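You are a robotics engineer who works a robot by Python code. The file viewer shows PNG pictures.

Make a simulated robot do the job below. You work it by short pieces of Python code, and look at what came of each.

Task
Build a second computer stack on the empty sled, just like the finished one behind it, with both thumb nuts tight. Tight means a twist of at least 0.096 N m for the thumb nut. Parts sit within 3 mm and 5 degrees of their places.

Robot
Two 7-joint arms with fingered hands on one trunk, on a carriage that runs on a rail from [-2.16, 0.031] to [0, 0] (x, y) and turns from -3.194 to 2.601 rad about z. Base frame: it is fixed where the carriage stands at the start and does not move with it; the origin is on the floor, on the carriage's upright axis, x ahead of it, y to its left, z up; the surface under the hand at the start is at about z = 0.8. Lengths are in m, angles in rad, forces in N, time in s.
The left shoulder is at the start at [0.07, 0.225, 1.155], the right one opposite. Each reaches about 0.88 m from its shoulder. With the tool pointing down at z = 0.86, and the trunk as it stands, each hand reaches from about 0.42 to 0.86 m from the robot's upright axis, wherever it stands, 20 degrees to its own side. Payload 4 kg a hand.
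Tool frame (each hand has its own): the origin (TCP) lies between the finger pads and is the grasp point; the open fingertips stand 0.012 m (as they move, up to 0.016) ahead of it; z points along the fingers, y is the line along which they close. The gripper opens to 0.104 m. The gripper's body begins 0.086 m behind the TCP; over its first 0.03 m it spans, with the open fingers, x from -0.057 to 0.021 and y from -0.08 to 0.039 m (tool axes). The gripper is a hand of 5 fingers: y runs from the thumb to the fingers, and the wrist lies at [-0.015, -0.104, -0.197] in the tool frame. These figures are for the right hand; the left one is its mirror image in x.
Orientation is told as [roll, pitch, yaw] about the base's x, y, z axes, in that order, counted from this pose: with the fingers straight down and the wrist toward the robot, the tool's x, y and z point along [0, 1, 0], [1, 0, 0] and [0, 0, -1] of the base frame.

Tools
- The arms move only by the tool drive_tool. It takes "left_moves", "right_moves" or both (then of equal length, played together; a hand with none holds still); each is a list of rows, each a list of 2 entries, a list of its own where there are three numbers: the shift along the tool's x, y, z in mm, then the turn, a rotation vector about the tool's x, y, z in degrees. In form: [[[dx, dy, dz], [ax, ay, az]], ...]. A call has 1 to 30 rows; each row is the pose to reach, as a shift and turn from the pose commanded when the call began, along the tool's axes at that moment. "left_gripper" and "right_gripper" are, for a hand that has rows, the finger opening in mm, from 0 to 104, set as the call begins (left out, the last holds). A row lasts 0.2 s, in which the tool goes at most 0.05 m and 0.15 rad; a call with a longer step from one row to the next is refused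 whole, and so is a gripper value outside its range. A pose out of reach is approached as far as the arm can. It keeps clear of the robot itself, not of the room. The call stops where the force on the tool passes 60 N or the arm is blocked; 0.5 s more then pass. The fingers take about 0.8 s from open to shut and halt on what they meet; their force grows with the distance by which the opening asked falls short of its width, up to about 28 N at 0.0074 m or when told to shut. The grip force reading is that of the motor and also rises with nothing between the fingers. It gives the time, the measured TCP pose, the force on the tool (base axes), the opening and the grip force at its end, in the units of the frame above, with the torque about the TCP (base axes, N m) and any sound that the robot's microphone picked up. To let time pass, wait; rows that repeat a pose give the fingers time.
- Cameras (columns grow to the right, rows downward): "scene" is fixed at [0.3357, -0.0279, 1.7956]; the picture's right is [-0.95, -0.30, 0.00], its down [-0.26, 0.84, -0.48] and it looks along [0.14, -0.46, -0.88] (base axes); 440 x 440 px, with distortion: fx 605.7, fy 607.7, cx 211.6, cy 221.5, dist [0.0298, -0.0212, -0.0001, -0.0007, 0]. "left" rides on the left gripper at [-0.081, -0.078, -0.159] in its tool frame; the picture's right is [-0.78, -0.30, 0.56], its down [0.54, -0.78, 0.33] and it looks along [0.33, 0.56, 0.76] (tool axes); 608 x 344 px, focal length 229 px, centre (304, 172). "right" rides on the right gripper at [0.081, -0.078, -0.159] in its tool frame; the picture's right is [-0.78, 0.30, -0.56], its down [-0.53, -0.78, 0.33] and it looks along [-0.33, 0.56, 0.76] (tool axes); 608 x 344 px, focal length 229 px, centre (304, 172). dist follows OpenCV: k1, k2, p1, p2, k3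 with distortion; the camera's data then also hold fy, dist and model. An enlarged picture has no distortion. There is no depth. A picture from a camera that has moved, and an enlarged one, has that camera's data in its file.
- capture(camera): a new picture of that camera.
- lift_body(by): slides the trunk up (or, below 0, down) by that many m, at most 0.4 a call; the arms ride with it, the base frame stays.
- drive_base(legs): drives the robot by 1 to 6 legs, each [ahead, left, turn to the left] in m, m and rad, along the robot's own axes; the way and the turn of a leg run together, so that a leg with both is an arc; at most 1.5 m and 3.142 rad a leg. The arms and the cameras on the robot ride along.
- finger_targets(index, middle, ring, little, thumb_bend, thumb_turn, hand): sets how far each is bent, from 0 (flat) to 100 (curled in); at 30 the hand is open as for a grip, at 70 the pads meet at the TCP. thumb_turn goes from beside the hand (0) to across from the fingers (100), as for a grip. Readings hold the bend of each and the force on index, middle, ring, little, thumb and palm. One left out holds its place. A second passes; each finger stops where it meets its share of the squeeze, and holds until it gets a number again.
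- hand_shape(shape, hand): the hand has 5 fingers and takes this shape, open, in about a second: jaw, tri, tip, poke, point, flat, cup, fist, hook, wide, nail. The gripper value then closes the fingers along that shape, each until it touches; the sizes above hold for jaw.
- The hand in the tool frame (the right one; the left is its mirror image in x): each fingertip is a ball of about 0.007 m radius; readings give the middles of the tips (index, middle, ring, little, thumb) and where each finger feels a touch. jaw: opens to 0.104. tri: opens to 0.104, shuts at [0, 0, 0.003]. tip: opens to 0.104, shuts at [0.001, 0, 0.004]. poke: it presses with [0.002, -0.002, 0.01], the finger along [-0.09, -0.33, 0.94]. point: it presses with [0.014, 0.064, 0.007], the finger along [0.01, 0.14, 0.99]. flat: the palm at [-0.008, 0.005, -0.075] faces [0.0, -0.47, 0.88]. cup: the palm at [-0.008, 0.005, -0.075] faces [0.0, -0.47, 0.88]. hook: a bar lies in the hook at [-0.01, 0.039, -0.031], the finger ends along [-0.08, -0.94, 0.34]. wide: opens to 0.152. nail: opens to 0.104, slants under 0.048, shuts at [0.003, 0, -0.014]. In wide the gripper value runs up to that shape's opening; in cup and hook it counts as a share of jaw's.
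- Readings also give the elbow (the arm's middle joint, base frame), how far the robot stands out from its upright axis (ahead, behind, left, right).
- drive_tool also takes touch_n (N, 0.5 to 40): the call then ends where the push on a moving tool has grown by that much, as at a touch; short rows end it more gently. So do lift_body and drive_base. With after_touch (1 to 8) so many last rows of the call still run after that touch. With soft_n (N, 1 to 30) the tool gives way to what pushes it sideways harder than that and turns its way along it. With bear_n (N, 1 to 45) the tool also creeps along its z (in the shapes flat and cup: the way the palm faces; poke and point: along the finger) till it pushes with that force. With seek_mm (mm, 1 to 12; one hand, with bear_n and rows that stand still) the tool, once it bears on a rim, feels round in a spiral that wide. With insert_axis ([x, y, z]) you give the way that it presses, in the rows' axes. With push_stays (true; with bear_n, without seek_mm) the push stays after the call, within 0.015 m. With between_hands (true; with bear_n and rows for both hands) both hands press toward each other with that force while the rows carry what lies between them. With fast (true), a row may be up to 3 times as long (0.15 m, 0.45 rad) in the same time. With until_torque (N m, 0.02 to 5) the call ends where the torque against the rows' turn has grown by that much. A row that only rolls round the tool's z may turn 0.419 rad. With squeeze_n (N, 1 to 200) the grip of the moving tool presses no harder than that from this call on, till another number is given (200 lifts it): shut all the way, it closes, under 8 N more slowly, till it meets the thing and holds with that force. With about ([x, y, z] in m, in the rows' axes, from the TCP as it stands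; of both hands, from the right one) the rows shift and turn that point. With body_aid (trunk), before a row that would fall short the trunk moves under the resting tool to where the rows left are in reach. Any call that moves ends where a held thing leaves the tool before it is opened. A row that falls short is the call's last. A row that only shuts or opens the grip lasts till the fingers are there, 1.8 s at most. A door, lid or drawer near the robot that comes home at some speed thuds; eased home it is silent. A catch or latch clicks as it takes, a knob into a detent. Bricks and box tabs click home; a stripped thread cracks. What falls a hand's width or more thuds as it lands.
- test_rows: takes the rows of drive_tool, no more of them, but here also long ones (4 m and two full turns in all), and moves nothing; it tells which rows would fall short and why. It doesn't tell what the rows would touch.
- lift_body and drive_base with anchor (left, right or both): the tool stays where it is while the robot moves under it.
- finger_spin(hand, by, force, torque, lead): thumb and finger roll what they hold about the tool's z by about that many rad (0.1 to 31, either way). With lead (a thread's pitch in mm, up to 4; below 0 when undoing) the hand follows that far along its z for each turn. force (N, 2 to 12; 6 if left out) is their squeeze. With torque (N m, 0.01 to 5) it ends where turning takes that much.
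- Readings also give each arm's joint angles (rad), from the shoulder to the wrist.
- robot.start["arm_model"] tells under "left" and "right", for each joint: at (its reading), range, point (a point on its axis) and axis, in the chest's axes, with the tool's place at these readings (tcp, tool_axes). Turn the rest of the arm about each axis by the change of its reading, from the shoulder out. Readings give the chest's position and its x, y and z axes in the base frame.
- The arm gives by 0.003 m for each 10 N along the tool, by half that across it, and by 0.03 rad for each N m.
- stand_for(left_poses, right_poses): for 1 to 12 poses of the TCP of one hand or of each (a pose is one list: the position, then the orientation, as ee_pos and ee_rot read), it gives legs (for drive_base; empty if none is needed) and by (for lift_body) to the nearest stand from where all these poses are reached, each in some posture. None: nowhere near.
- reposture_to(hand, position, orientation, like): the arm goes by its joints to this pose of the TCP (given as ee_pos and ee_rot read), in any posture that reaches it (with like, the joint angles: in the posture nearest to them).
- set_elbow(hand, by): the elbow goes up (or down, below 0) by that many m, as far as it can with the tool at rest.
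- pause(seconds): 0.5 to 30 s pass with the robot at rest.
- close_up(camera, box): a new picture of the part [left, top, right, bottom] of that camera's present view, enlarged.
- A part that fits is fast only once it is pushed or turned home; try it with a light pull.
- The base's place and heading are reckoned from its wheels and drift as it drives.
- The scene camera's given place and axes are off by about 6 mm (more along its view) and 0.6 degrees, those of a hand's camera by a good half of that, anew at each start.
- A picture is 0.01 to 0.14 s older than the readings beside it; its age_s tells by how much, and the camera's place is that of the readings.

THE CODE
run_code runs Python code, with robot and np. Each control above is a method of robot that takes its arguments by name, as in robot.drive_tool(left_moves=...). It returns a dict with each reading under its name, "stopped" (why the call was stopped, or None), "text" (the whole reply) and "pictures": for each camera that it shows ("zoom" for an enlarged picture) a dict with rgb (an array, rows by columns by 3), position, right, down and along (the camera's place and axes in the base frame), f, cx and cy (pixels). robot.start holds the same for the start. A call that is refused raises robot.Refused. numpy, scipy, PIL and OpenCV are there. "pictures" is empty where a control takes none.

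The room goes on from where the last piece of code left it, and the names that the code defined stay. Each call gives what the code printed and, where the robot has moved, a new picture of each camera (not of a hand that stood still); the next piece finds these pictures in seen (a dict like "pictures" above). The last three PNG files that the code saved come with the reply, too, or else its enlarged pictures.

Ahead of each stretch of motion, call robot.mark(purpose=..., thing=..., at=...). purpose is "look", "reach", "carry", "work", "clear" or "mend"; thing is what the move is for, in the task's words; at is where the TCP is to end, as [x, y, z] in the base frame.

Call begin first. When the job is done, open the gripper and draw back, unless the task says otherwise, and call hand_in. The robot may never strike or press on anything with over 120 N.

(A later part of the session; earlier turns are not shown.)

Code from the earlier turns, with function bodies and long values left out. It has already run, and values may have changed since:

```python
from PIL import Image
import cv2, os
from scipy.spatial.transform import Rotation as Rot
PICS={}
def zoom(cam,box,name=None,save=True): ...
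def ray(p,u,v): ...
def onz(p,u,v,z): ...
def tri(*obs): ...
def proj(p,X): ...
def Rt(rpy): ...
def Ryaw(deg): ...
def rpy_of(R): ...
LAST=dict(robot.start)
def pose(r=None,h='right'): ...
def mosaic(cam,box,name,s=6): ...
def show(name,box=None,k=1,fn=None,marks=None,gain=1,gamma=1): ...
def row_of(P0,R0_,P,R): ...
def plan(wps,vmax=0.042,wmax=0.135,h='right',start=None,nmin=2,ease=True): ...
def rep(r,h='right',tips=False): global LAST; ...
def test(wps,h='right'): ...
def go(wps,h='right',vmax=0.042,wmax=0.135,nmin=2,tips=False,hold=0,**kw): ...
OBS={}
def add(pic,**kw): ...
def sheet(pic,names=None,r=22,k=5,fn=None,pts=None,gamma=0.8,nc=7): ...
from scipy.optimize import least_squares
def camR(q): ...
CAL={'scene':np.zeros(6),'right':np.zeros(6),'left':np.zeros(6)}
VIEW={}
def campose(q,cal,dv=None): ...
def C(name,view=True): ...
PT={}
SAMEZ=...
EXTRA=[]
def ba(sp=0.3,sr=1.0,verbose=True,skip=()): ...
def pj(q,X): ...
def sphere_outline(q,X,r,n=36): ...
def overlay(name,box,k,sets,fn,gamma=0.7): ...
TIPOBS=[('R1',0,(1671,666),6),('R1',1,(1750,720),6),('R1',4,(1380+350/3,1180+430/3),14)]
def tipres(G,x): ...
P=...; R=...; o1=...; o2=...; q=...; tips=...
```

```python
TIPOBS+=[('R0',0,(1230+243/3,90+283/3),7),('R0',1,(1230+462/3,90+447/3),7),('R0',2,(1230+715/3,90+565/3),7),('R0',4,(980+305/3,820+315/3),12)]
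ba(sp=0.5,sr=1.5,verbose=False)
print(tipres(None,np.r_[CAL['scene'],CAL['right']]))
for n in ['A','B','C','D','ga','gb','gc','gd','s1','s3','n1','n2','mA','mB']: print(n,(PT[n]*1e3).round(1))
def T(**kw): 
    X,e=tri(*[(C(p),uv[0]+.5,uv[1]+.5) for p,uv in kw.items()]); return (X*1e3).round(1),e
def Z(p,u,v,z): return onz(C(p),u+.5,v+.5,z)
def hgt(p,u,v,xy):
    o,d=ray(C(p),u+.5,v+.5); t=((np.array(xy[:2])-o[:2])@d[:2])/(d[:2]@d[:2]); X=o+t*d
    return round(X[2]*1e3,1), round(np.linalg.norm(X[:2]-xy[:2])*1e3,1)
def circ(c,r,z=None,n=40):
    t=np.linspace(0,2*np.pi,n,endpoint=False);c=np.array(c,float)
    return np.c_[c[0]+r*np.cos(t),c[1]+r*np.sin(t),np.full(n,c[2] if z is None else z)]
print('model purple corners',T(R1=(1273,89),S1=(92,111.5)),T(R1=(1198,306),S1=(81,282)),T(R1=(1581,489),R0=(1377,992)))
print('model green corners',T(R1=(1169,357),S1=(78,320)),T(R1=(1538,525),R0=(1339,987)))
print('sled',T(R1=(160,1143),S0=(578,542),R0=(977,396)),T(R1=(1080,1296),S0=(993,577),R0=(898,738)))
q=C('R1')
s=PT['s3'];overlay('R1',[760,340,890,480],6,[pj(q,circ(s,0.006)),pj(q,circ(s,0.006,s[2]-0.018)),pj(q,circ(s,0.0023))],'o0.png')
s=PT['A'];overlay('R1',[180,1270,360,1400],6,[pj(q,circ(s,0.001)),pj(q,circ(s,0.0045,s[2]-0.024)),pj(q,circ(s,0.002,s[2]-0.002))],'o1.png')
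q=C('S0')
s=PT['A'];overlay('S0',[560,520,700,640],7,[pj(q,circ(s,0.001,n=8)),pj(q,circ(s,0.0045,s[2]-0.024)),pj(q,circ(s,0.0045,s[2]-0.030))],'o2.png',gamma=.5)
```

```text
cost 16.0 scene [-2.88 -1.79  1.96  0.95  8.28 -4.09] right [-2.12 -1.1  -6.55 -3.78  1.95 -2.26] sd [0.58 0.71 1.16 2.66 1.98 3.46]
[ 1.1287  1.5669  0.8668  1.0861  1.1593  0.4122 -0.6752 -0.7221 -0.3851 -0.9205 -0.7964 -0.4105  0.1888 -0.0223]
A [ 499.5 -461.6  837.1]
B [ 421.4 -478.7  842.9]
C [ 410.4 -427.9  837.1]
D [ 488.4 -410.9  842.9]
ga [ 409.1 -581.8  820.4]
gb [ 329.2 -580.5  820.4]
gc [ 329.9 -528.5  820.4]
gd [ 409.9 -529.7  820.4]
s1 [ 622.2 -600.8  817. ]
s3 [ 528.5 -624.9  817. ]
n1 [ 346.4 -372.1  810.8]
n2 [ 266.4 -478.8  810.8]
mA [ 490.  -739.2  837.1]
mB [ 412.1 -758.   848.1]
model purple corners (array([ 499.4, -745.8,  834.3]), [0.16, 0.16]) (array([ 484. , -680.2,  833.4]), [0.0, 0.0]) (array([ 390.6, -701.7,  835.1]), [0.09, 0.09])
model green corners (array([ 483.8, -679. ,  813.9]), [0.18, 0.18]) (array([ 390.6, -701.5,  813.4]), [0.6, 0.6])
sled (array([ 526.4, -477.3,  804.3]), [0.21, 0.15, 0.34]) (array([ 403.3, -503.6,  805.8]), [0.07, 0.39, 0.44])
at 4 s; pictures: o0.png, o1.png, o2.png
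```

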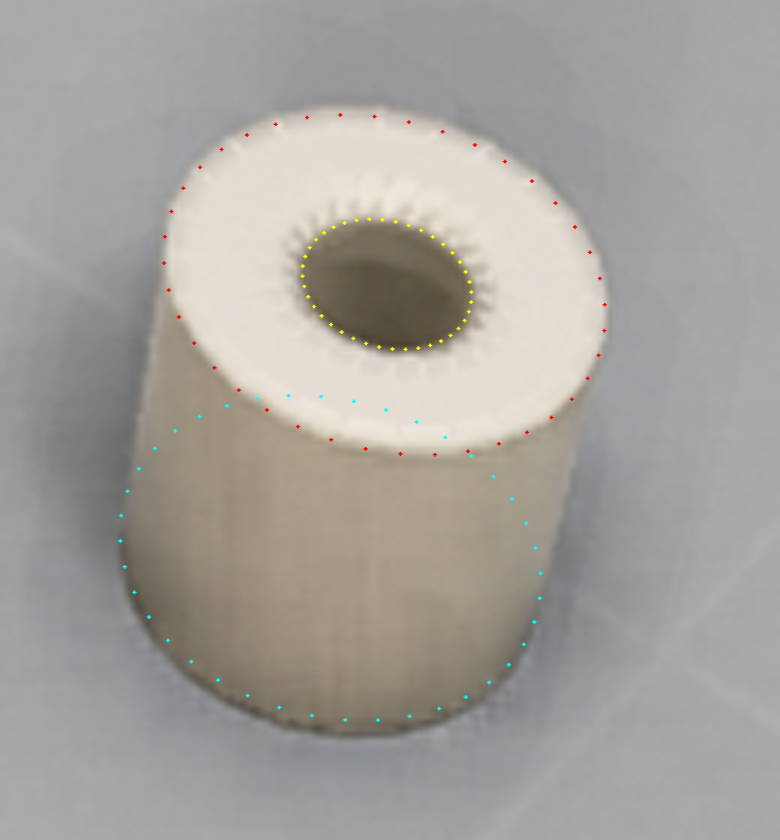

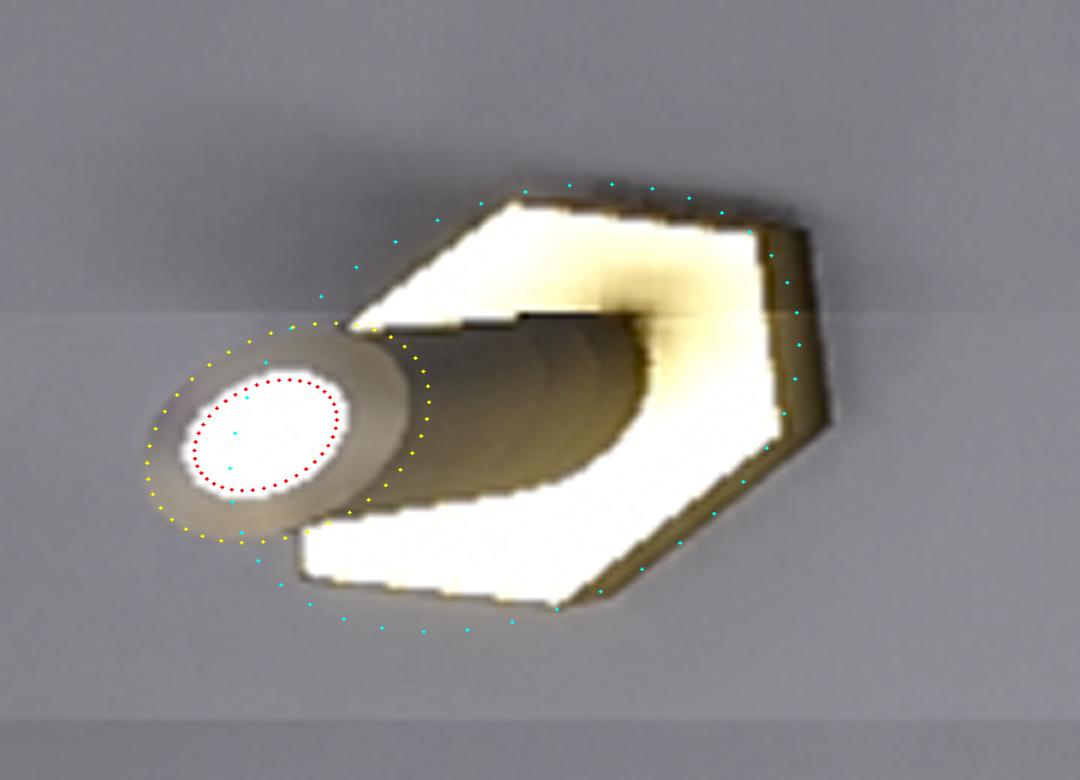

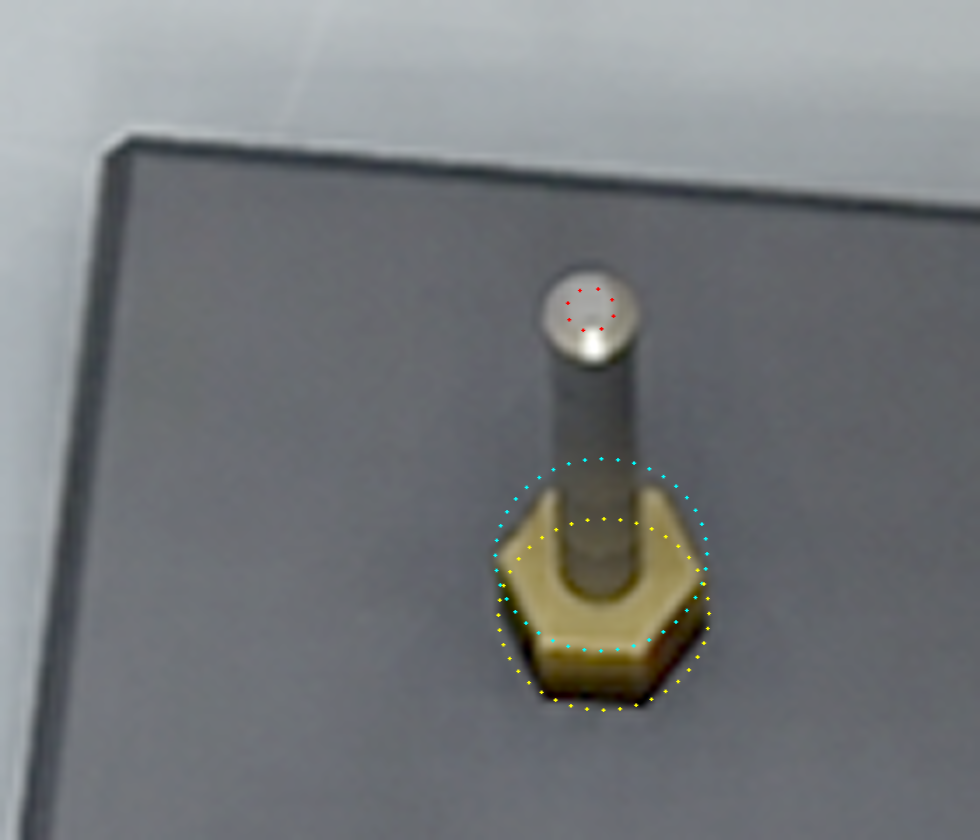

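```python
G=np.mean([PT[n] for n in ('ga','gb','gc','gd')],0)
robot.mark(purpose='reach',thing='green computer board',at=[G[0],G[1],0.8235])
r=go([((G[0]+.0005,G[1],0.86),Ryaw(-90.9)),((G[0],G[1],0.8235),Ryaw(-90.9))],vmax=0.03,tips=True)
def snap(name,box,cam='right'):
    r=robot.capture(camera=cam)
    global LAST
    if 'right_ee_pos' in r: LAST=r
    q=mosaic(cam,box,name); q['tips']=np.array(LAST['right_fingertips']); return q
r=robot.capture(camera='right'); print(r.keys())
snap('R2',[30,0,400,344]); show('R2',k=0.8)
```

```text
4 rows t 5.1 stop: None | P [ 0.3689 -0.5527  0.8242] rpy [ -0.34  -0.17 -90.58] F [-0.4, -0.1, -0.7] T [-0.02, 0.03, 0.03] gap 0.0864 grip 0.0 ff [0.1, 0.0, 0.1, 0.1, 0.0, 0.1]
[[  8.7  49.9   3.9]
 [ -8.1  50.5   3.9]
 [-25.3  -7.3 -56.5]
 [-35.7  -7.6 -62.7]
 [ -0.7 -50.6   3.3]] [37.0, 37.0, 95.0, 96.0, 37.0, 98.0]
dict_keys(['stopped', 'text', 'taken', 'pictures'])
at 5 s; pictures: scene, right, R2.png
```

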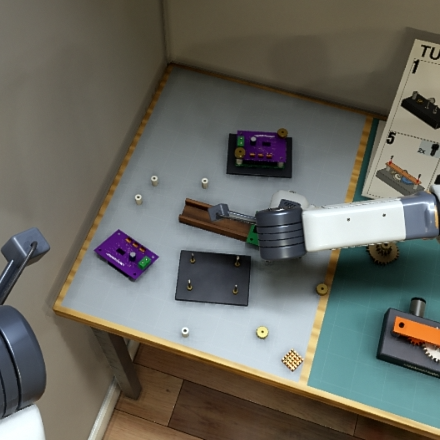

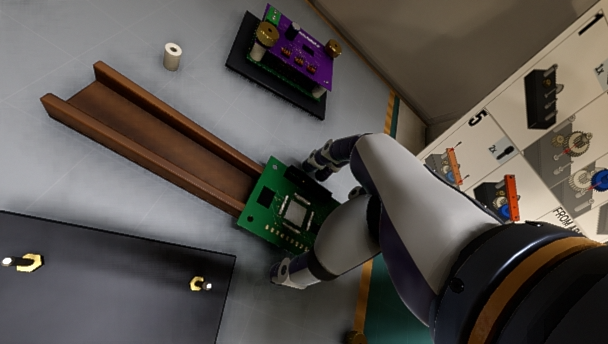

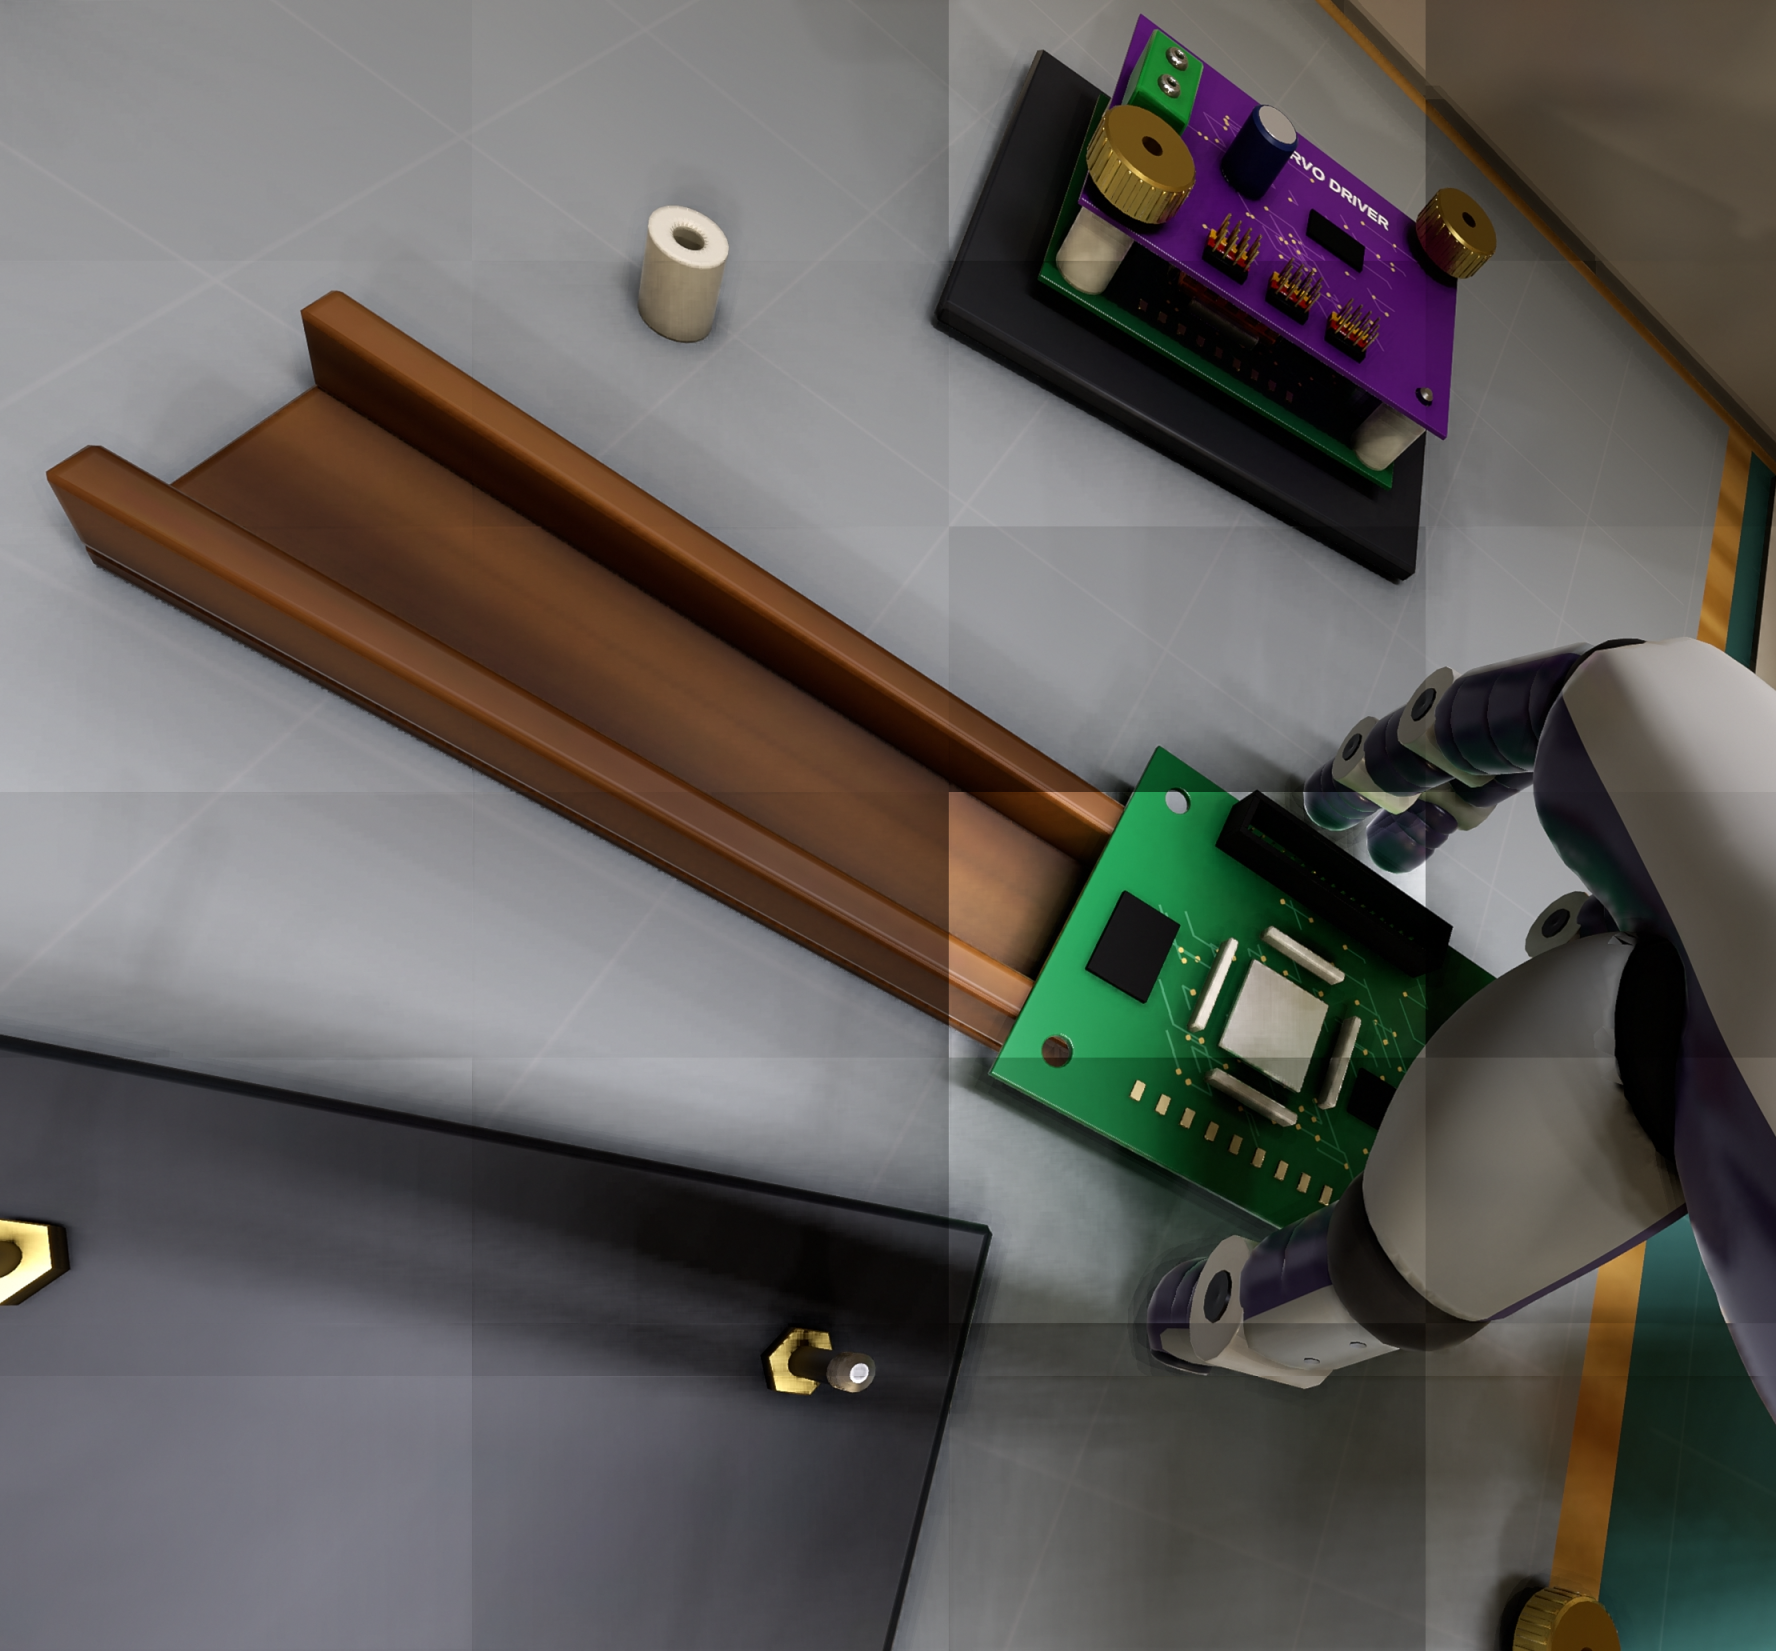

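```python
mosaic('scene',[222,112,300,184],'S2')
show('R2',box=[1400,250,1750,550],k=3,fn='hs.png',gamma=0.45)
def warp_patch(ref,n,tgt,X,r,uv_t):
    # patch of ref, warped to tgt's view through the horizontal plane at X
    qr,qt=C(ref),C(tgt)
    e=0.003; P4=np.array([X+[e,0,0],X+[0,e,0],X-[e,0,0],X-[0,e,0]])
    a=pj(qr,P4)-pj(qr,X)+OBS[ref][n]; b=pj(qt,P4)-pj(qt,X)+r
    H=cv2.getPerspectiveTransform(a.astype(np.float32),b.astype(np.float32))
    return cv2.warpPerspective(qr['rgb'],H,(2*r+1,2*r+1),flags=cv2.INTER_CUBIC)
def gradim(im):
    g=np.log(im.astype(np.float32)+12); g=cv2.GaussianBlur(g,(0,0),1.0); return g
def track(tgt,names,ref=None,rad=0.0035,search=25,guess=None):
    qt=C(tgt);out={}
    for n in names:
        X=PT[n]; uv=pj(qt,X)[0] if guess is None else np.array(guess[n],float)
        refs=[ref] if ref else [p for p in OBS if n in OBS[p] and p!=tgt]
        best=None
        r=int(max(8,np.linalg.norm(pj(qt,X+[rad,0,0])-pj(qt,X))))
        u0,v0=int(round(uv[0])),int(round(uv[1])); w=r+search
        H,W=qt['rgb'].shape[:2]
        if u0<w or v0<w or u0>=W-w or v0>=H-w: print(n,'out');continue
        win=gradim(qt['rgb'][v0-w:v0+w+1,u0-w:u0+w+1])
        for p in refs:
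            t=gradim(warp_patch(p,n,tgt,X,r,uv))
            m=cv2.matchTemplate(win,t,cv2.TM_CCOEFF_NORMED)
            _,sc,_,(i,j)=cv2.minMaxLoc(m)
            if 0<i<m.shape[1]-1 and 0<j<m.shape[0]-1:
                dx=.5*(m[j,i-1]-m[j,i+1])/(m[j,i-1]-2*m[j,i]+m[j,i+1]);dy=.5*(m[j-1,i]-m[j+1,i])/(m[j-1,i]-2*m[j,i]+m[j+1,i])
                if best is None or sc>best[0]: best=(sc,np.array([u0-search+i+dx,v0-search+j+dy]),p)
        if best: out[n]=best[1]; print(n,'%.2f'%best[0],best[2],best[1].round(1),'d',(best[1]-uv).round(1))
    return out
o=track('R2',['B','ga','gd','gA','gD','s3','mB','mD','mC'])
sheet('R2',pts=o,r=30,k=4,nc=5)
q=PICS['R2']; P,R=q['tcp']
print(R.T@(q['position']-P), R.T@camR(q))
q=PICS['R1']; P,R=q['tcp']
print(R.T@(q['position']-P), R.T@camR(q))
```

```text
B 0.83 S0 [1074.  1697.7] d [ 11.5 -12.9]
ga 0.79 S0 [1470.   999.2] d [4.9 0.9]
gd 0.84 R0 [1321.7 1313.2] d [9.  2.6]
gA 0.99 S0 [1446.9  931.2] d [5.1 0.8]
gD 0.70 R0 [1213.4 1355.7] d [-19.2  18. ]
s3 0.99 S0 [860.8 297.8] d [7.4 1.5]
mB 0.98 R1 [1835.3  273.8] d [ 5.9 -0. ]
mD 0.99 S1 [1439.3  181.1] d [ 6.3 -0.7]
mC 0.91 R1 [1782.8  491.4] d [3.9 2.4]
[ 0.0816 -0.0762 -0.1603] [[-0.7763 -0.5348 -0.3336]
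 [ 0.2972 -0.7773  0.5545]
 [-0.5559  0.3314  0.7624]]
[ 0.0826 -0.0763 -0.1589] [[-0.7769 -0.5332 -0.3348]
 [ 0.2944 -0.7777  0.5555]
 [-0.5566  0.333   0.7611]]
at 5 s; pictures: hs.png, sheet_R2.png
```

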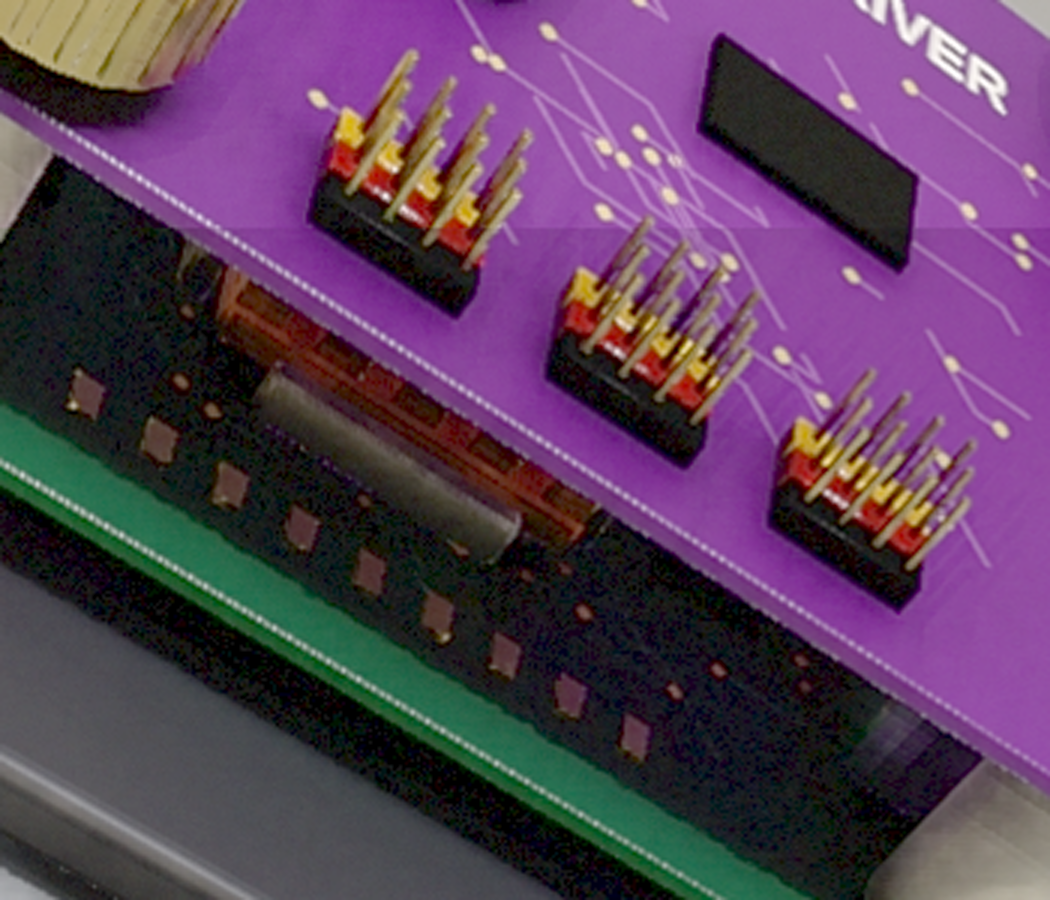

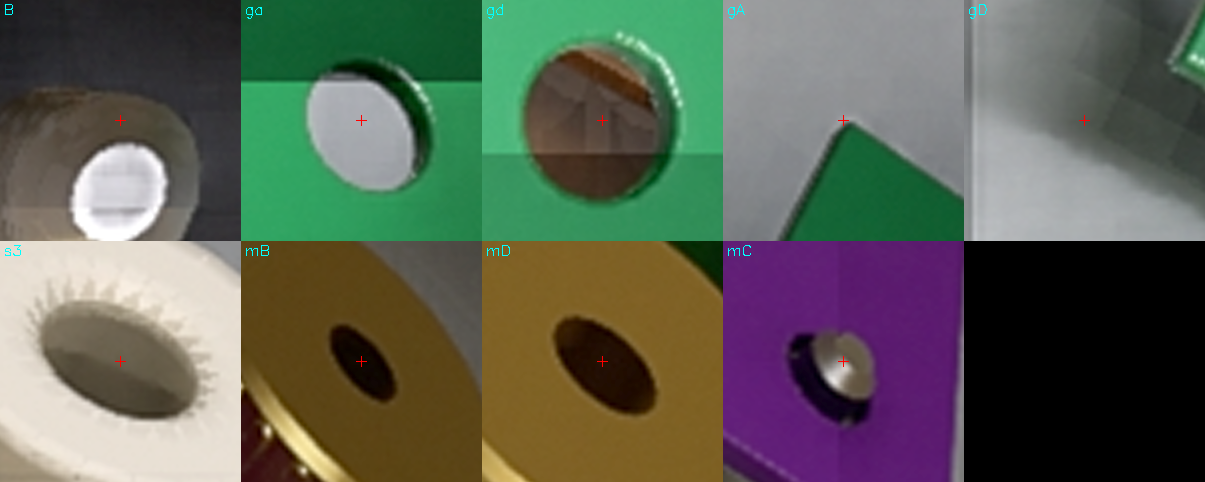

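```python
r=robot.capture(camera='right'); print(r['text'],r['taken'])
print({k:v for k,v in r['pictures']['right'].items() if k!='rgb'})
print({k:v for k,v in LAST['pictures']['right'].items() if k!='rgb'} if LAST['pictures'] else None)
print({k:v for k,v in seen['right'].items() if k!='rgb'})
print({k:v for k,v in PICS['R2'].items() if k in('position','right','down','along')})
AM=robot.start['arm_model']['right']
def fk(q,chest=(0,0,1.1547),A=np.eye(3),allj=False):
    Rm=np.eye(3);t=np.zeros(3);pts=[]
    for a,p,ax,qq in zip(AM['at'],AM['point'],AM['axis'],q):
        p=np.array(p);pts.append(Rm@p+t)
        Rj=Rot.from_rotvec(np.array(ax)/np.linalg.norm(ax)*(qq-a)).as_matrix()
        t=Rm@(p-Rj@p)+t;Rm=Rm@Rj
    P=A@(Rm@np.array(AM['tcp'])+t)+chest;R=A@Rm@np.array(AM['tool_axes']).T
    return (P,R,np.array(pts)@A.T+chest) if allj else (P,R)
P,R=fk(LAST['right_joint angles'],LAST['chest position'],np.array(LAST['chest axes']).T);print(P,np.degrees(rpy_of(R)),LAST['chest position'])
add('R2',B=(1074,1715.3),ga=(1471.8,1000.3),gd=(1321.7,1313.2),gA=(1448.2,931.5),s3=(860.6,297.6),mB=(1835.8,274.2),mD=(1439.9,182),mC=(1784.2,492))
ba(sp=0.7,sr=1.5)
```

```text
taken 
{'position': array([ 0.4522, -0.4769,  0.9838]), 'right': array([-0.776 , -0.2876,  0.5614]), 'down': array([-0.5289,  0.7817, -0.3305]), 'along': array([-0.3438, -0.5533, -0.7587]), 'f': 228.8, 'cx': 304.0, 'cy': 172.0, 'age_s': 0.023}
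None
{'position': array([ 0.4522, -0.4769,  0.9838]), 'right': array([-0.776 , -0.2876,  0.5614]), 'down': array([-0.5289,  0.7817, -0.3305]), 'along': array([-0.3438, -0.5533, -0.7587]), 'f': 228.8, 'cx': 304.0, 'cy': 172.0, 'age_s': 0.023}
{'position': array([ 0.4522, -0.4769,  0.9838]), 'right': array([-0.776 , -0.2876,  0.5614]), 'down': array([-0.5289,  0.7817, -0.3305]), 'along': array([-0.3438, -0.5533, -0.7587])}
[ 0.3692 -0.5532  0.8257] [ -0.2528  -0.0128 -90.5314] [0.0001, -0.001, 1.1552]
cost 19.3 scene [-2.13 -1.29  3.1   1.47  8.   -4.58] right [-2.16 -0.89 -6.64 -3.22  2.35 -2.62] sd [0.56 0.7  1.21 2.62 1.86 3.43]
R0 [-0.4   0.34 -0.41  0.03  0.43 -1.06]
R1 [-0.19 -0.28  0.65 -0.03 -0.18  1.2 ]
R2 [ 0.56 -0.04 -0.18 -0.33  0.06 -0.04]
S0 rms 0.22 {}
R0 rms 0.21 {}
R1 rms 0.22 {}
S1 rms 0.27 {}
R2 rms 0.24 {}
A [ 499.  -461.6  837.8] [0.8 1.  1.4]
B [ 421.  -478.6  843.7] [0.7 0.8 1.4]
C [ 409.9 -427.9  837.8] [0.7 0.8 1.4]
D [ 487.8 -410.9  843.7] [0.9 1.  1.4]
ga [ 408.8 -581.5  821.2] [0.7 0.9 1.4]
gc [ 329.7 -528.4  821.2] [0.6 0.7 1.4]
gd [ 409.5 -529.6  821.3] [0.6 0.8 1.4]
gA [ 416.5 -589.3  821.2] [0.7 0.9 1.4]
gB [ 321.  -588.1  821.3] [0.7 0.8 1.4]
gC [ 321.8 -520.8  821.2] [0.6 0.7 1.4]
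gD [ 417.1 -521.9  821.2] [0.6 0.8 1.4]
s1 [ 621.5 -600.4  817.8] [1.1 1.5 1.5]
s2 [ 635.8 -552.1  817.8] [1.1 1.5 1.5]
s3 [ 528.  -624.6  817.8] [0.9 1.3 1.5]
s4 [ 469.8 -332.8  817.8] [1.1 1.  1.5]
n1 [ 346.1 -372.2  811.7] [0.9 0.8 1.4]
n2 [ 266.3 -478.8  811.7] [0.7 0.8 1.4]
pa [ 646.7 -476.7  802.1] [1.2 1.6 1.8]
pb [ 570.8 -451.1  802.6] [1.  1.3 1.7]
pc [ 586.7 -404.   816.9] [1.1 1.3 1.7]
pd [ 662.5 -429.4  816.7] [1.3 1.6 1.7]
cap [ 601.4 -435.6  825.3] [1.1 1.4 1.7]
mB [ 411.9 -757.1  849.4] [1.2 1.3 1.4]
mC [ 400.  -706.6  837.8] [1.  1.1 1.4]
gb [ 329.  -580.3  821.2] [0.7 0.8 1.4]
mD [ 477.8 -688.2  849.4] [1.  1.2 1.4]
mA [ 489.6 -738.8  837.8] [1.1 1.4 1.4]
at 5 s; pictures: none, as the robot has not moved
```

```python
MR=np.array([[-0.777,0.2966,-0.5552],[-0.5343,-0.777,0.3328],[-0.3328,0.5552,0.7622]]).T
U,_,Vt=np.linalg.svd(MR);MR=U@Vt; MT=np.array([0.081,-0.078,-0.159])
def cpose(q=None):
    if q is None: q=robot.capture(camera='right')['pictures']['right']
    R=camR(q)@MR.T
    return np.array(q['position'])-R@MT,R
for n in ('R0','R1','R2'):
    PICS[n]['tcp_read']=PICS[n]['tcp'];PICS[n]['tcp']=cpose(PICS[n]); print(n,PICS[n]['tcp'][0],np.degrees(rpy_of(PICS[n]['tcp'][1])))
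ba(sp=0.5,sr=1.2,verbose=False)
print(tipres(None,np.r_[CAL['scene'],CAL['right']]).round(1))
print({k:v.round(2) for k,v in VIEW.items()})
def tpose(name):
    # tool pose that goes with the fitted view
    q=C(name);Rc=np.array([q['right'],q['down'],q['along']]).T
    Rn=Rc@Rot.from_rotvec(CAL['right'][3:]*1e-3).as_matrix().T
    pn=q['position']-Rn@CAL['right'][:3]*1e-3
    R=Rn@MR.T
    return pn-R@MT,R
P,R=tpose('R2')
for n in ('ga','gb','gc','gd'): print(n,(PT[n]*1e3).round(1),(R.T@(PT[n]-P)*1e3).round(1))
print('header',T(R1=(1349,877),R2=(1257/.8,790/.8)),T(R1=(1547,995),R2=(1452/.8,928/.8)))
```

```text
R0 [ 0.3922 -0.4383  1.1195] [ 0.0032 -0.0014  0.0523]
R1 [ 0.378  -0.5618  0.9183] [  0.097    0.0465 -90.1819]
R2 [ 0.3693 -0.5544  0.8255] [ -0.4106  -0.1161 -90.5767]
cost 17.8 scene [-2.85 -1.95  1.91  1.49  8.56 -3.74] right [-1.62 -1.57 -7.58 -3.77  2.63 -1.87] sd [0.54 0.66 1.08 2.54 1.79 3.31]
[ 0.2  0.  -0.2 -0.4  0.6 -0.9  0.1  0.4  0.3  0.1 -0.2  0.6  1.1  0.3]
{'R0': array([-0.26,  0.15, -0.33,  0.1 ,  0.48, -1.04]), 'R1': array([-0.22, -0.17,  0.59, -0.12, -0.02,  1.16]), 'R2': array([ 0.48,  0.04, -0.21, -0.21, -0.01, -0.07])}
ga [ 408.9 -581.6  822.4] [39.4 26.8  2.8]
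gb [ 329.  -580.3  822.4] [-40.4  26.3   3.3]
gc [ 329.8 -528.3  822.4] [-40.2 -25.7   3.2]
gd [ 409.6 -529.6  822.4] [ 39.6 -25.2   2.6]
header (array([ 398.7, -586.8,  831.9]), [0.08, 0.08]) (array([ 348.9, -586.3,  831.2]), [0.03, 0.03])
at 5 s; pictures: none, as the robot has not moved
```

```python
r=rep(robot.drive_tool(right_moves=[[[0,0.5,1.2],[0,0,0]],[[0,0.5,1.2],[0,0,0]]],right_gripper=0,squeeze_n=12),tips=True)
print(r['text'][-1500:])
```

```text
t 6.0 stop: None | P [ 0.368  -0.5538  0.8246] rpy [ -0.34  -0.06 -90.53] F [-1.1, 0.8, 0.3] T [0.0, 0.05, 0.02] gap 0.0677 grip 0.1 ff [0.0, 0.8, 0.1, 0.1, 0.7, 0.0]
[[  8.7  41.    3. ]
 [ -9.5  39.9   4.3]
 [-25.3  -7.3 -56.5]
 [-35.7  -7.6 -62.7]
 [ -0.2 -40.6   2.9]] [43.0, 45.0, 95.0, 96.0, 44.0, 99.0]
right_touch [None, [-0.0078, 0.0348, 0.0028], None, None, [-0.0005, -0.0335, 0.0031]]
64, -0.0983, 1.2065]
left_ee_rot: [0.0, -0.001, 0.002]
left_contact_force: [0.4, -0.1, -0.2]
left_torque: [-0.02, 0.03, 0.01]
left_finger_gap: 0.1035
left_grip_force: 0.1
left_shape: jaw
left_bend: [30.0, 30.0, 30.0, 30.0, 30.0, 97.0]
left_finger forces: [0.0, 0.0, 0.0, 0.0, 0.0, 0.1]
left_fingertips: [[-0.0062, 0.058, 0.0021], [0.0108, 0.0587, 0.004], [0.0282, 0.0601, 0.0009], [0.0428, 0.0569, -0.0197], [0.0004, -0.0589, 0.0022]]
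left_joint angles: [1.628, -0.269, -0.665, 1.03, 0.442, -1.944, 0.768]
left_elbow: [0.3937, 0.123, 1.1893]
right_ee_pos: [0.368, -0.5538, 0.8246]
right_ee_rot: [-0.006, -0.001, -1.58]
right_contact_force: [-1.1, 0.8, 0.3]
right_torque: [0.0, 0.05, 0.02]
right_finger_gap: 0.0677
right_grip_force: 0.1
right_shape: tri
right_bend: [43.0, 45.0, 95.0, 96.0, 44.0, 99.0]
right_finger forces: [0.0, 0.8, 0.1, 0.1, 0.7, 0.0]
right_fingertips: [[0.0087, 0.041, 0.003], [-0.0095, 0.0399, 0.0043], [-0.0253, -0.0073, -0.0565], [-0.0357, -0.0076, -0.0627], [-0.0002, -0.0406, 0.0029]]
right_touch: [-, [-0.0078, 0.0348, 0.0028], -, -, [-0.0005, -0.0335, 0.0031]]
right_joint angles: [-0.375, 1.285, 0.143, 2.016, 0.628, -1.726, 1.95]
right_elbow: [0.0538, -0.5534, 1.0593]
right joints allow a turn about the tool's z of: [1.222, -4.538]
trunk travel left (down, up): [-0.65, 0.29]
robot x, y, heading: [-0.0039, -0.0007, 0.001]
stands out: [0.693, 2.382, 0.293, 0.625]
chest position: [0.0001, -0.0009, 1.1552]
chest axes: [[1.0, 0.0, 0.0], [0.0, 1.0, 0.0], [0.0, 0.0, 1.0]]
at 6 s; pictures: scene, right
```

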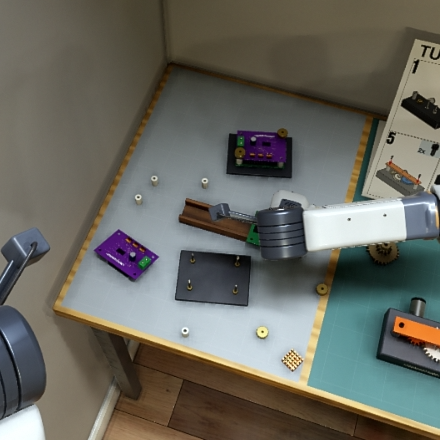

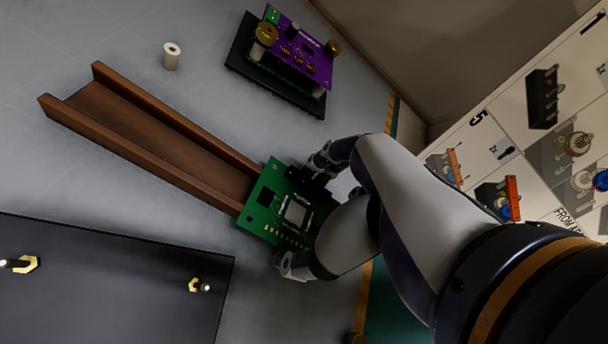

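```python
r=rep(robot.pause(seconds=0.5),tips=True)
P,R=cpose();print(P,np.degrees(rpy_of(R)))
```

```text
t 6.5 stop: None | P [ 0.3679 -0.5538  0.8246] rpy [ -0.34  -0.06 -90.53] F [-0.3, 0.4, 0.5] T [-0.01, 0.01, 0.0] gap 0.0642 grip 11.7 ff [1.7, 2.6, 0.0, 0.0, 4.4, 0.0]
[[  8.7  38.8   4.1]
 [ -9.2  39.2   3.9]
 [-25.3  -7.3 -56.5]
 [-37.4  -7.7 -63.1]
 [  0.7 -40.4   3.4]] [45.0, 46.0, 96.0, 97.0, 45.0, 99.0]
right_touch [[0.0092, 0.0341, 0.002], [-0.0093, 0.0338, 0.0017], None, None, [-0.0002, -0.0343, 0.0032]]
[ 0.3691 -0.5563  0.8246] [ -0.2985  -0.0462 -90.5004]
at 7 s; pictures: scene, right
```

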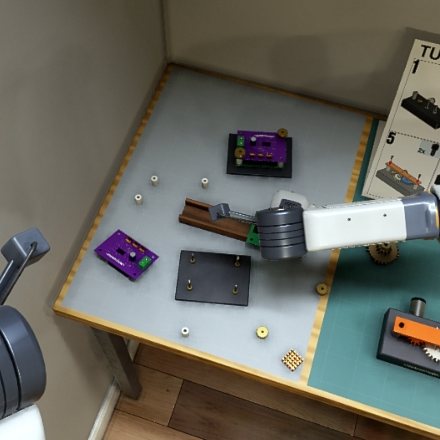

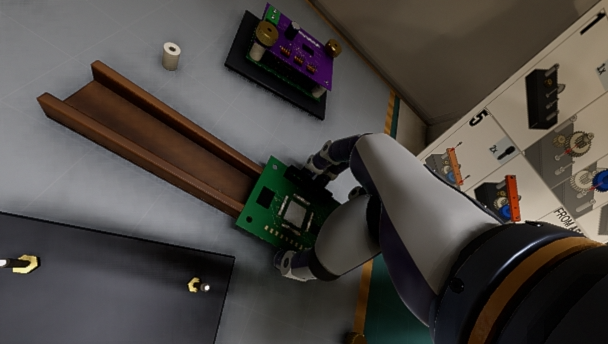

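```python
def go(wps,vmax=0.042,wmax=0.135,nmin=2,tips=False,hold=0,start=None,ease=True,**kw):
    rows=plan(wps,vmax,wmax,'right',start=start or cpose(),nmin=nmin,ease=ease)
    rows+= [rows[-1]]*hold
    if 'grip' in kw: kw['right_gripper']=kw.pop('grip')
    r=robot.drive_tool(right_moves=rows,**kw)
    print(len(rows),'rows',end=' ')
    rep(r,'right',tips)
    P,R=cpose();print('   cam-TCP',(P*1e3).round(1),np.degrees(rpy_of(R)).round(2))
    return r
def frame(a,b,c,d):
    o=(a+b+c+d)/4; ex=(a-b)+(d-c); ey=(d-a)+(c-b)
    ang=np.arctan2(ex[1]*80-ey[0]*52,ex[0]*80+ey[1]*52)
    return o,ang
def Rz(a): return Rot.from_rotvec([0,0,a]).as_matrix()
GO,GA=frame(*[PT[n] for n in ('ga','gb','gc','gd')])
SO,SA=frame(*[PT[n] for n in 'ABCD'])
print(GO,np.degrees(GA),SO,np.degrees(SA),[PT[n] for n in 'ABCD'])
P,R=cpose()
# board in tool
Rtb=R.T@Rz(GA); ptb=R.T@(GO-P)
Rh=Rz(SA)@Rtb.T; Ph=np.r_[SO[:2],0.8555]-Rh@ptb
print(Ph,np.degrees(rpy_of(Rh)))
robot.mark(purpose='carry',thing='green computer board',at=[float(x) for x in Ph])
r=go([(P+[0,0,0.035],R),(P+[0.018,0.02,0.062],Rz(0.04)@R),(Ph+[-0.008,-0.01,0.022],Rh),(Ph,Rh)],vmax=0.03,tips=True,hold=1)
snap('R3',[150,120,360,330]); show('R3')
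```

```text
[ 0.3693 -0.5549  0.8224] -0.883255961725885 [ 0.4547 -0.4448  0.8419] 12.303361941525704 [array([ 0.4992, -0.4617,  0.8389]), array([ 0.4212, -0.4787,  0.8448]), array([ 0.4102, -0.428 ,  0.8389]), array([ 0.4881, -0.4109,  0.8448])]
[ 0.4548 -0.4462  0.8577] [ -0.2985  -0.0462 -77.3138]
9 rows t 8.7 stop: None | P [ 0.4569 -0.4452  0.8567] rpy [ -0.4   -0.23 -77.92] F [-0.1, -0.1, 0.6] T [-0.02, 0.0, 0.0] gap 0.0511 grip 12.2 ff [8.9, 2.3, 0.0, 0.1, 11.6, 0.1]
[[  9.   35.5   3.4]
 [ -9.3  30.1   3. ]
 [-24.8  -5.2 -64.6]
 [-36.7  -4.2 -71. ]
 [  0.4 -34.    2.7]] [48.0, 53.0, 100.0, 100.0, 51.0, 100.0]
right_touch [[0.0091, 0.0381, -0.0117], [-0.0086, 0.0383, -0.0108], None, None, [0.0014, -0.0284, 0.0018]]
   cam-TCP [ 458.4 -446.6  857.6] [ -0.5   -0.36 -77.89]
at 9 s; pictures: scene, right, R3.png
```

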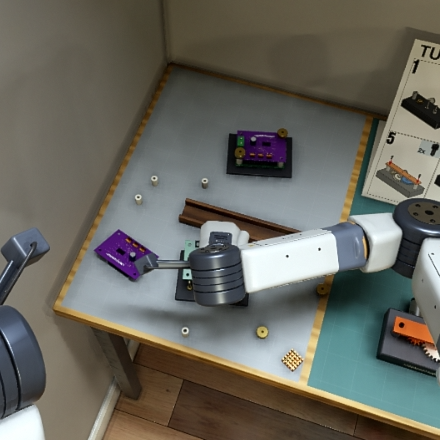

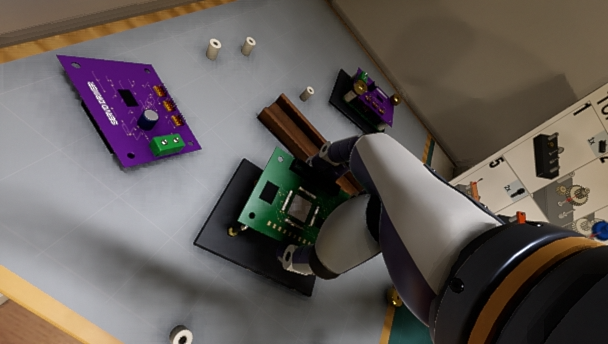

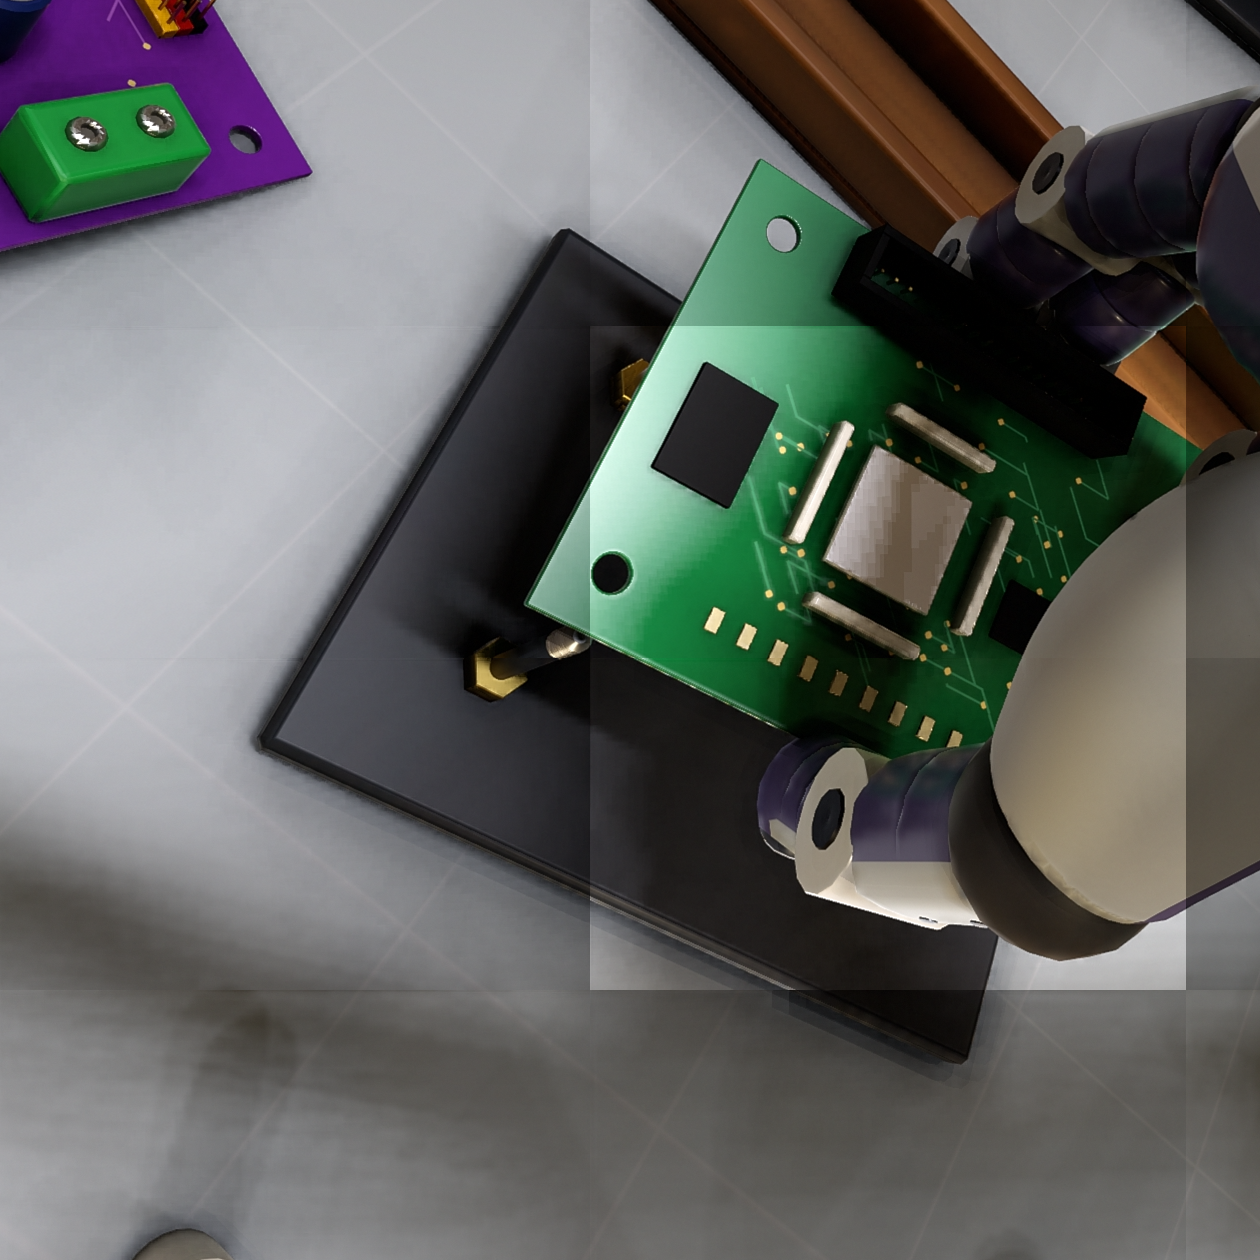

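```python
def snap(name,box,cam='right'):
    q=mosaic(cam,box,name); q['tips']=np.array(LAST['right_fingertips'])
    if cam=='right': q['tcp_read']=q['tcp']; q['tcp']=cpose(q)
    return q
snap('R3',[50,30,410,344])
o=track('R3',['D','pa','pb','pc','pd','s1','s2','s3','mB','mD','mA','cap'],search=30)
sheet('R3',pts=o,r=30,k=4,nc=6)
# green board features in its own frame, from R2
q=C('R2')
raw=[(1138,1090),(1163,1104),(1187,1117),(1212,1131),(1236,1144),(1259,1157),(1282,1170),(1304,1183),(1283,902),(1311,920),(1346,947),(1184,961),(1193,992),(1178,1071),(1188,1082),(1406,994),(1384,1042),(1298,1126),(1318,1138)]
def blob(name,u,v,r=9,chan=lambda p:p[...,0].astype(float)):
    im=PICS[name]['rgb']
    for it in range(3):
        u0,v0=int(round(u)),int(round(v))
        p=chan(im[v0-r:v0+r+1,u0-r:u0+r+1])
        lo,hi=np.percentile(p,15),p[r-2:r+3,r-2:r+3].mean()
        m=(p>(lo+hi)/2).astype(np.uint8)
        n,lab=cv2.connectedComponents(m)
        k=lab[r,r]
        if k==0: return None
        ys,xs=np.nonzero(lab==k); u,v=u0-r+xs.mean(),v0-r+ys.mean()
    return np.array([u,v])
GF={}
pts={}
for i,(u,v) in enumerate(raw):
    b=blob('R2',u/.8,v/.8,r=16 if i<8 else 8)
    if b is None: continue
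    pts['f%d'%i]=b; GF['f%d'%i]=Rz(GA).T@(Z('R2',*b,GO[2])-GO)
for n in ('ga','gb','gc','gd','gA','gB','gC','gD'): GF[n]=Rz(GA).T@(PT[n]-GO)
print({k:(v*1e3).round(1).tolist() for k,v in GF.items()})
sheet('R2',pts=pts,r=18,k=4,nc=10)
```

```text
pa 0.88 S0 [582.7 246.9] d [-3.  -5.5]
pb 0.94 S0 [844.1 679.9] d [-2.6 -5.7]
pc 0.98 S0 [485.2 753.3] d [-4.4 -6.8]
pd 0.89 R0 [154.6 209. ] d [ -6.6 -10. ]
s1 0.99 R1 [1206.    67.2] d [ 1.5 -8. ]
s2 0.99 S0 [992.6  81.4] d [-0.5 -8.2]
s3 0.98 R2 [1562.6  361.3] d [ 2.4 -6.1]
mB 0.94 R2 [2087.7  409.1] d [ 2.7 -3.6]
mD 0.95 R1 [1878.2  332.8] d [ 2.2 -4.9]
mA 0.56 R1 [1888.5  248.5] d [18.3 -7.7]
cap 0.94 S0 [608.1 509.8] d [-3.  -8.1]
{'f0': [24.8, 25.2, 0.0], 'f1': [19.7, 25.2, 0.0], 'f2': [14.7, 25.2, 0.0], 'f3': [9.7, 25.2, 0.0], 'f4': [4.7, 25.2, 0.0], 'f5': [-0.4, 25.2, 0.0], 'f6': [-5.3, 25.2, 0.0], 'f7': [-10.4, 25.2, 0.0], 'f8': [12.9, -20.3, 0.0], 'f9': [5.9, -20.4, 0.0], 'f10': [-3.0, -19.5, 0.0], 'f11': [26.4, 1.0, 0.0], 'f12': [22.5, 5.2, 0.0], 'f13': [19.4, 19.0, 0.0], 'f14': [17.1, 19.7, 0.0], 'f15': [-19.3, -18.1, 0.0], 'f16': [-18.1, -6.7, 0.0], 'f17': [-5.8, 16.9, 0.0], 'f18': [-10.2, 16.9, 0.0], 'ga': [40.0, -26.0, -0.0], 'gb': [-39.9, -26.0, -0.0], 'gc': [-40.0, 26.0, -0.0], 'gd': [39.9, 26.0, 0.0], 'gA': [47.8, -33.7, -0.0], 'gB': [-47.7, -33.9, 0.0], 'gC': [-47.9, 33.5, 0.0], 'gD': [47.5, 33.7, -0.0]}
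at 9 s; pictures: sheet_R3.png, sheet_R2.png
```

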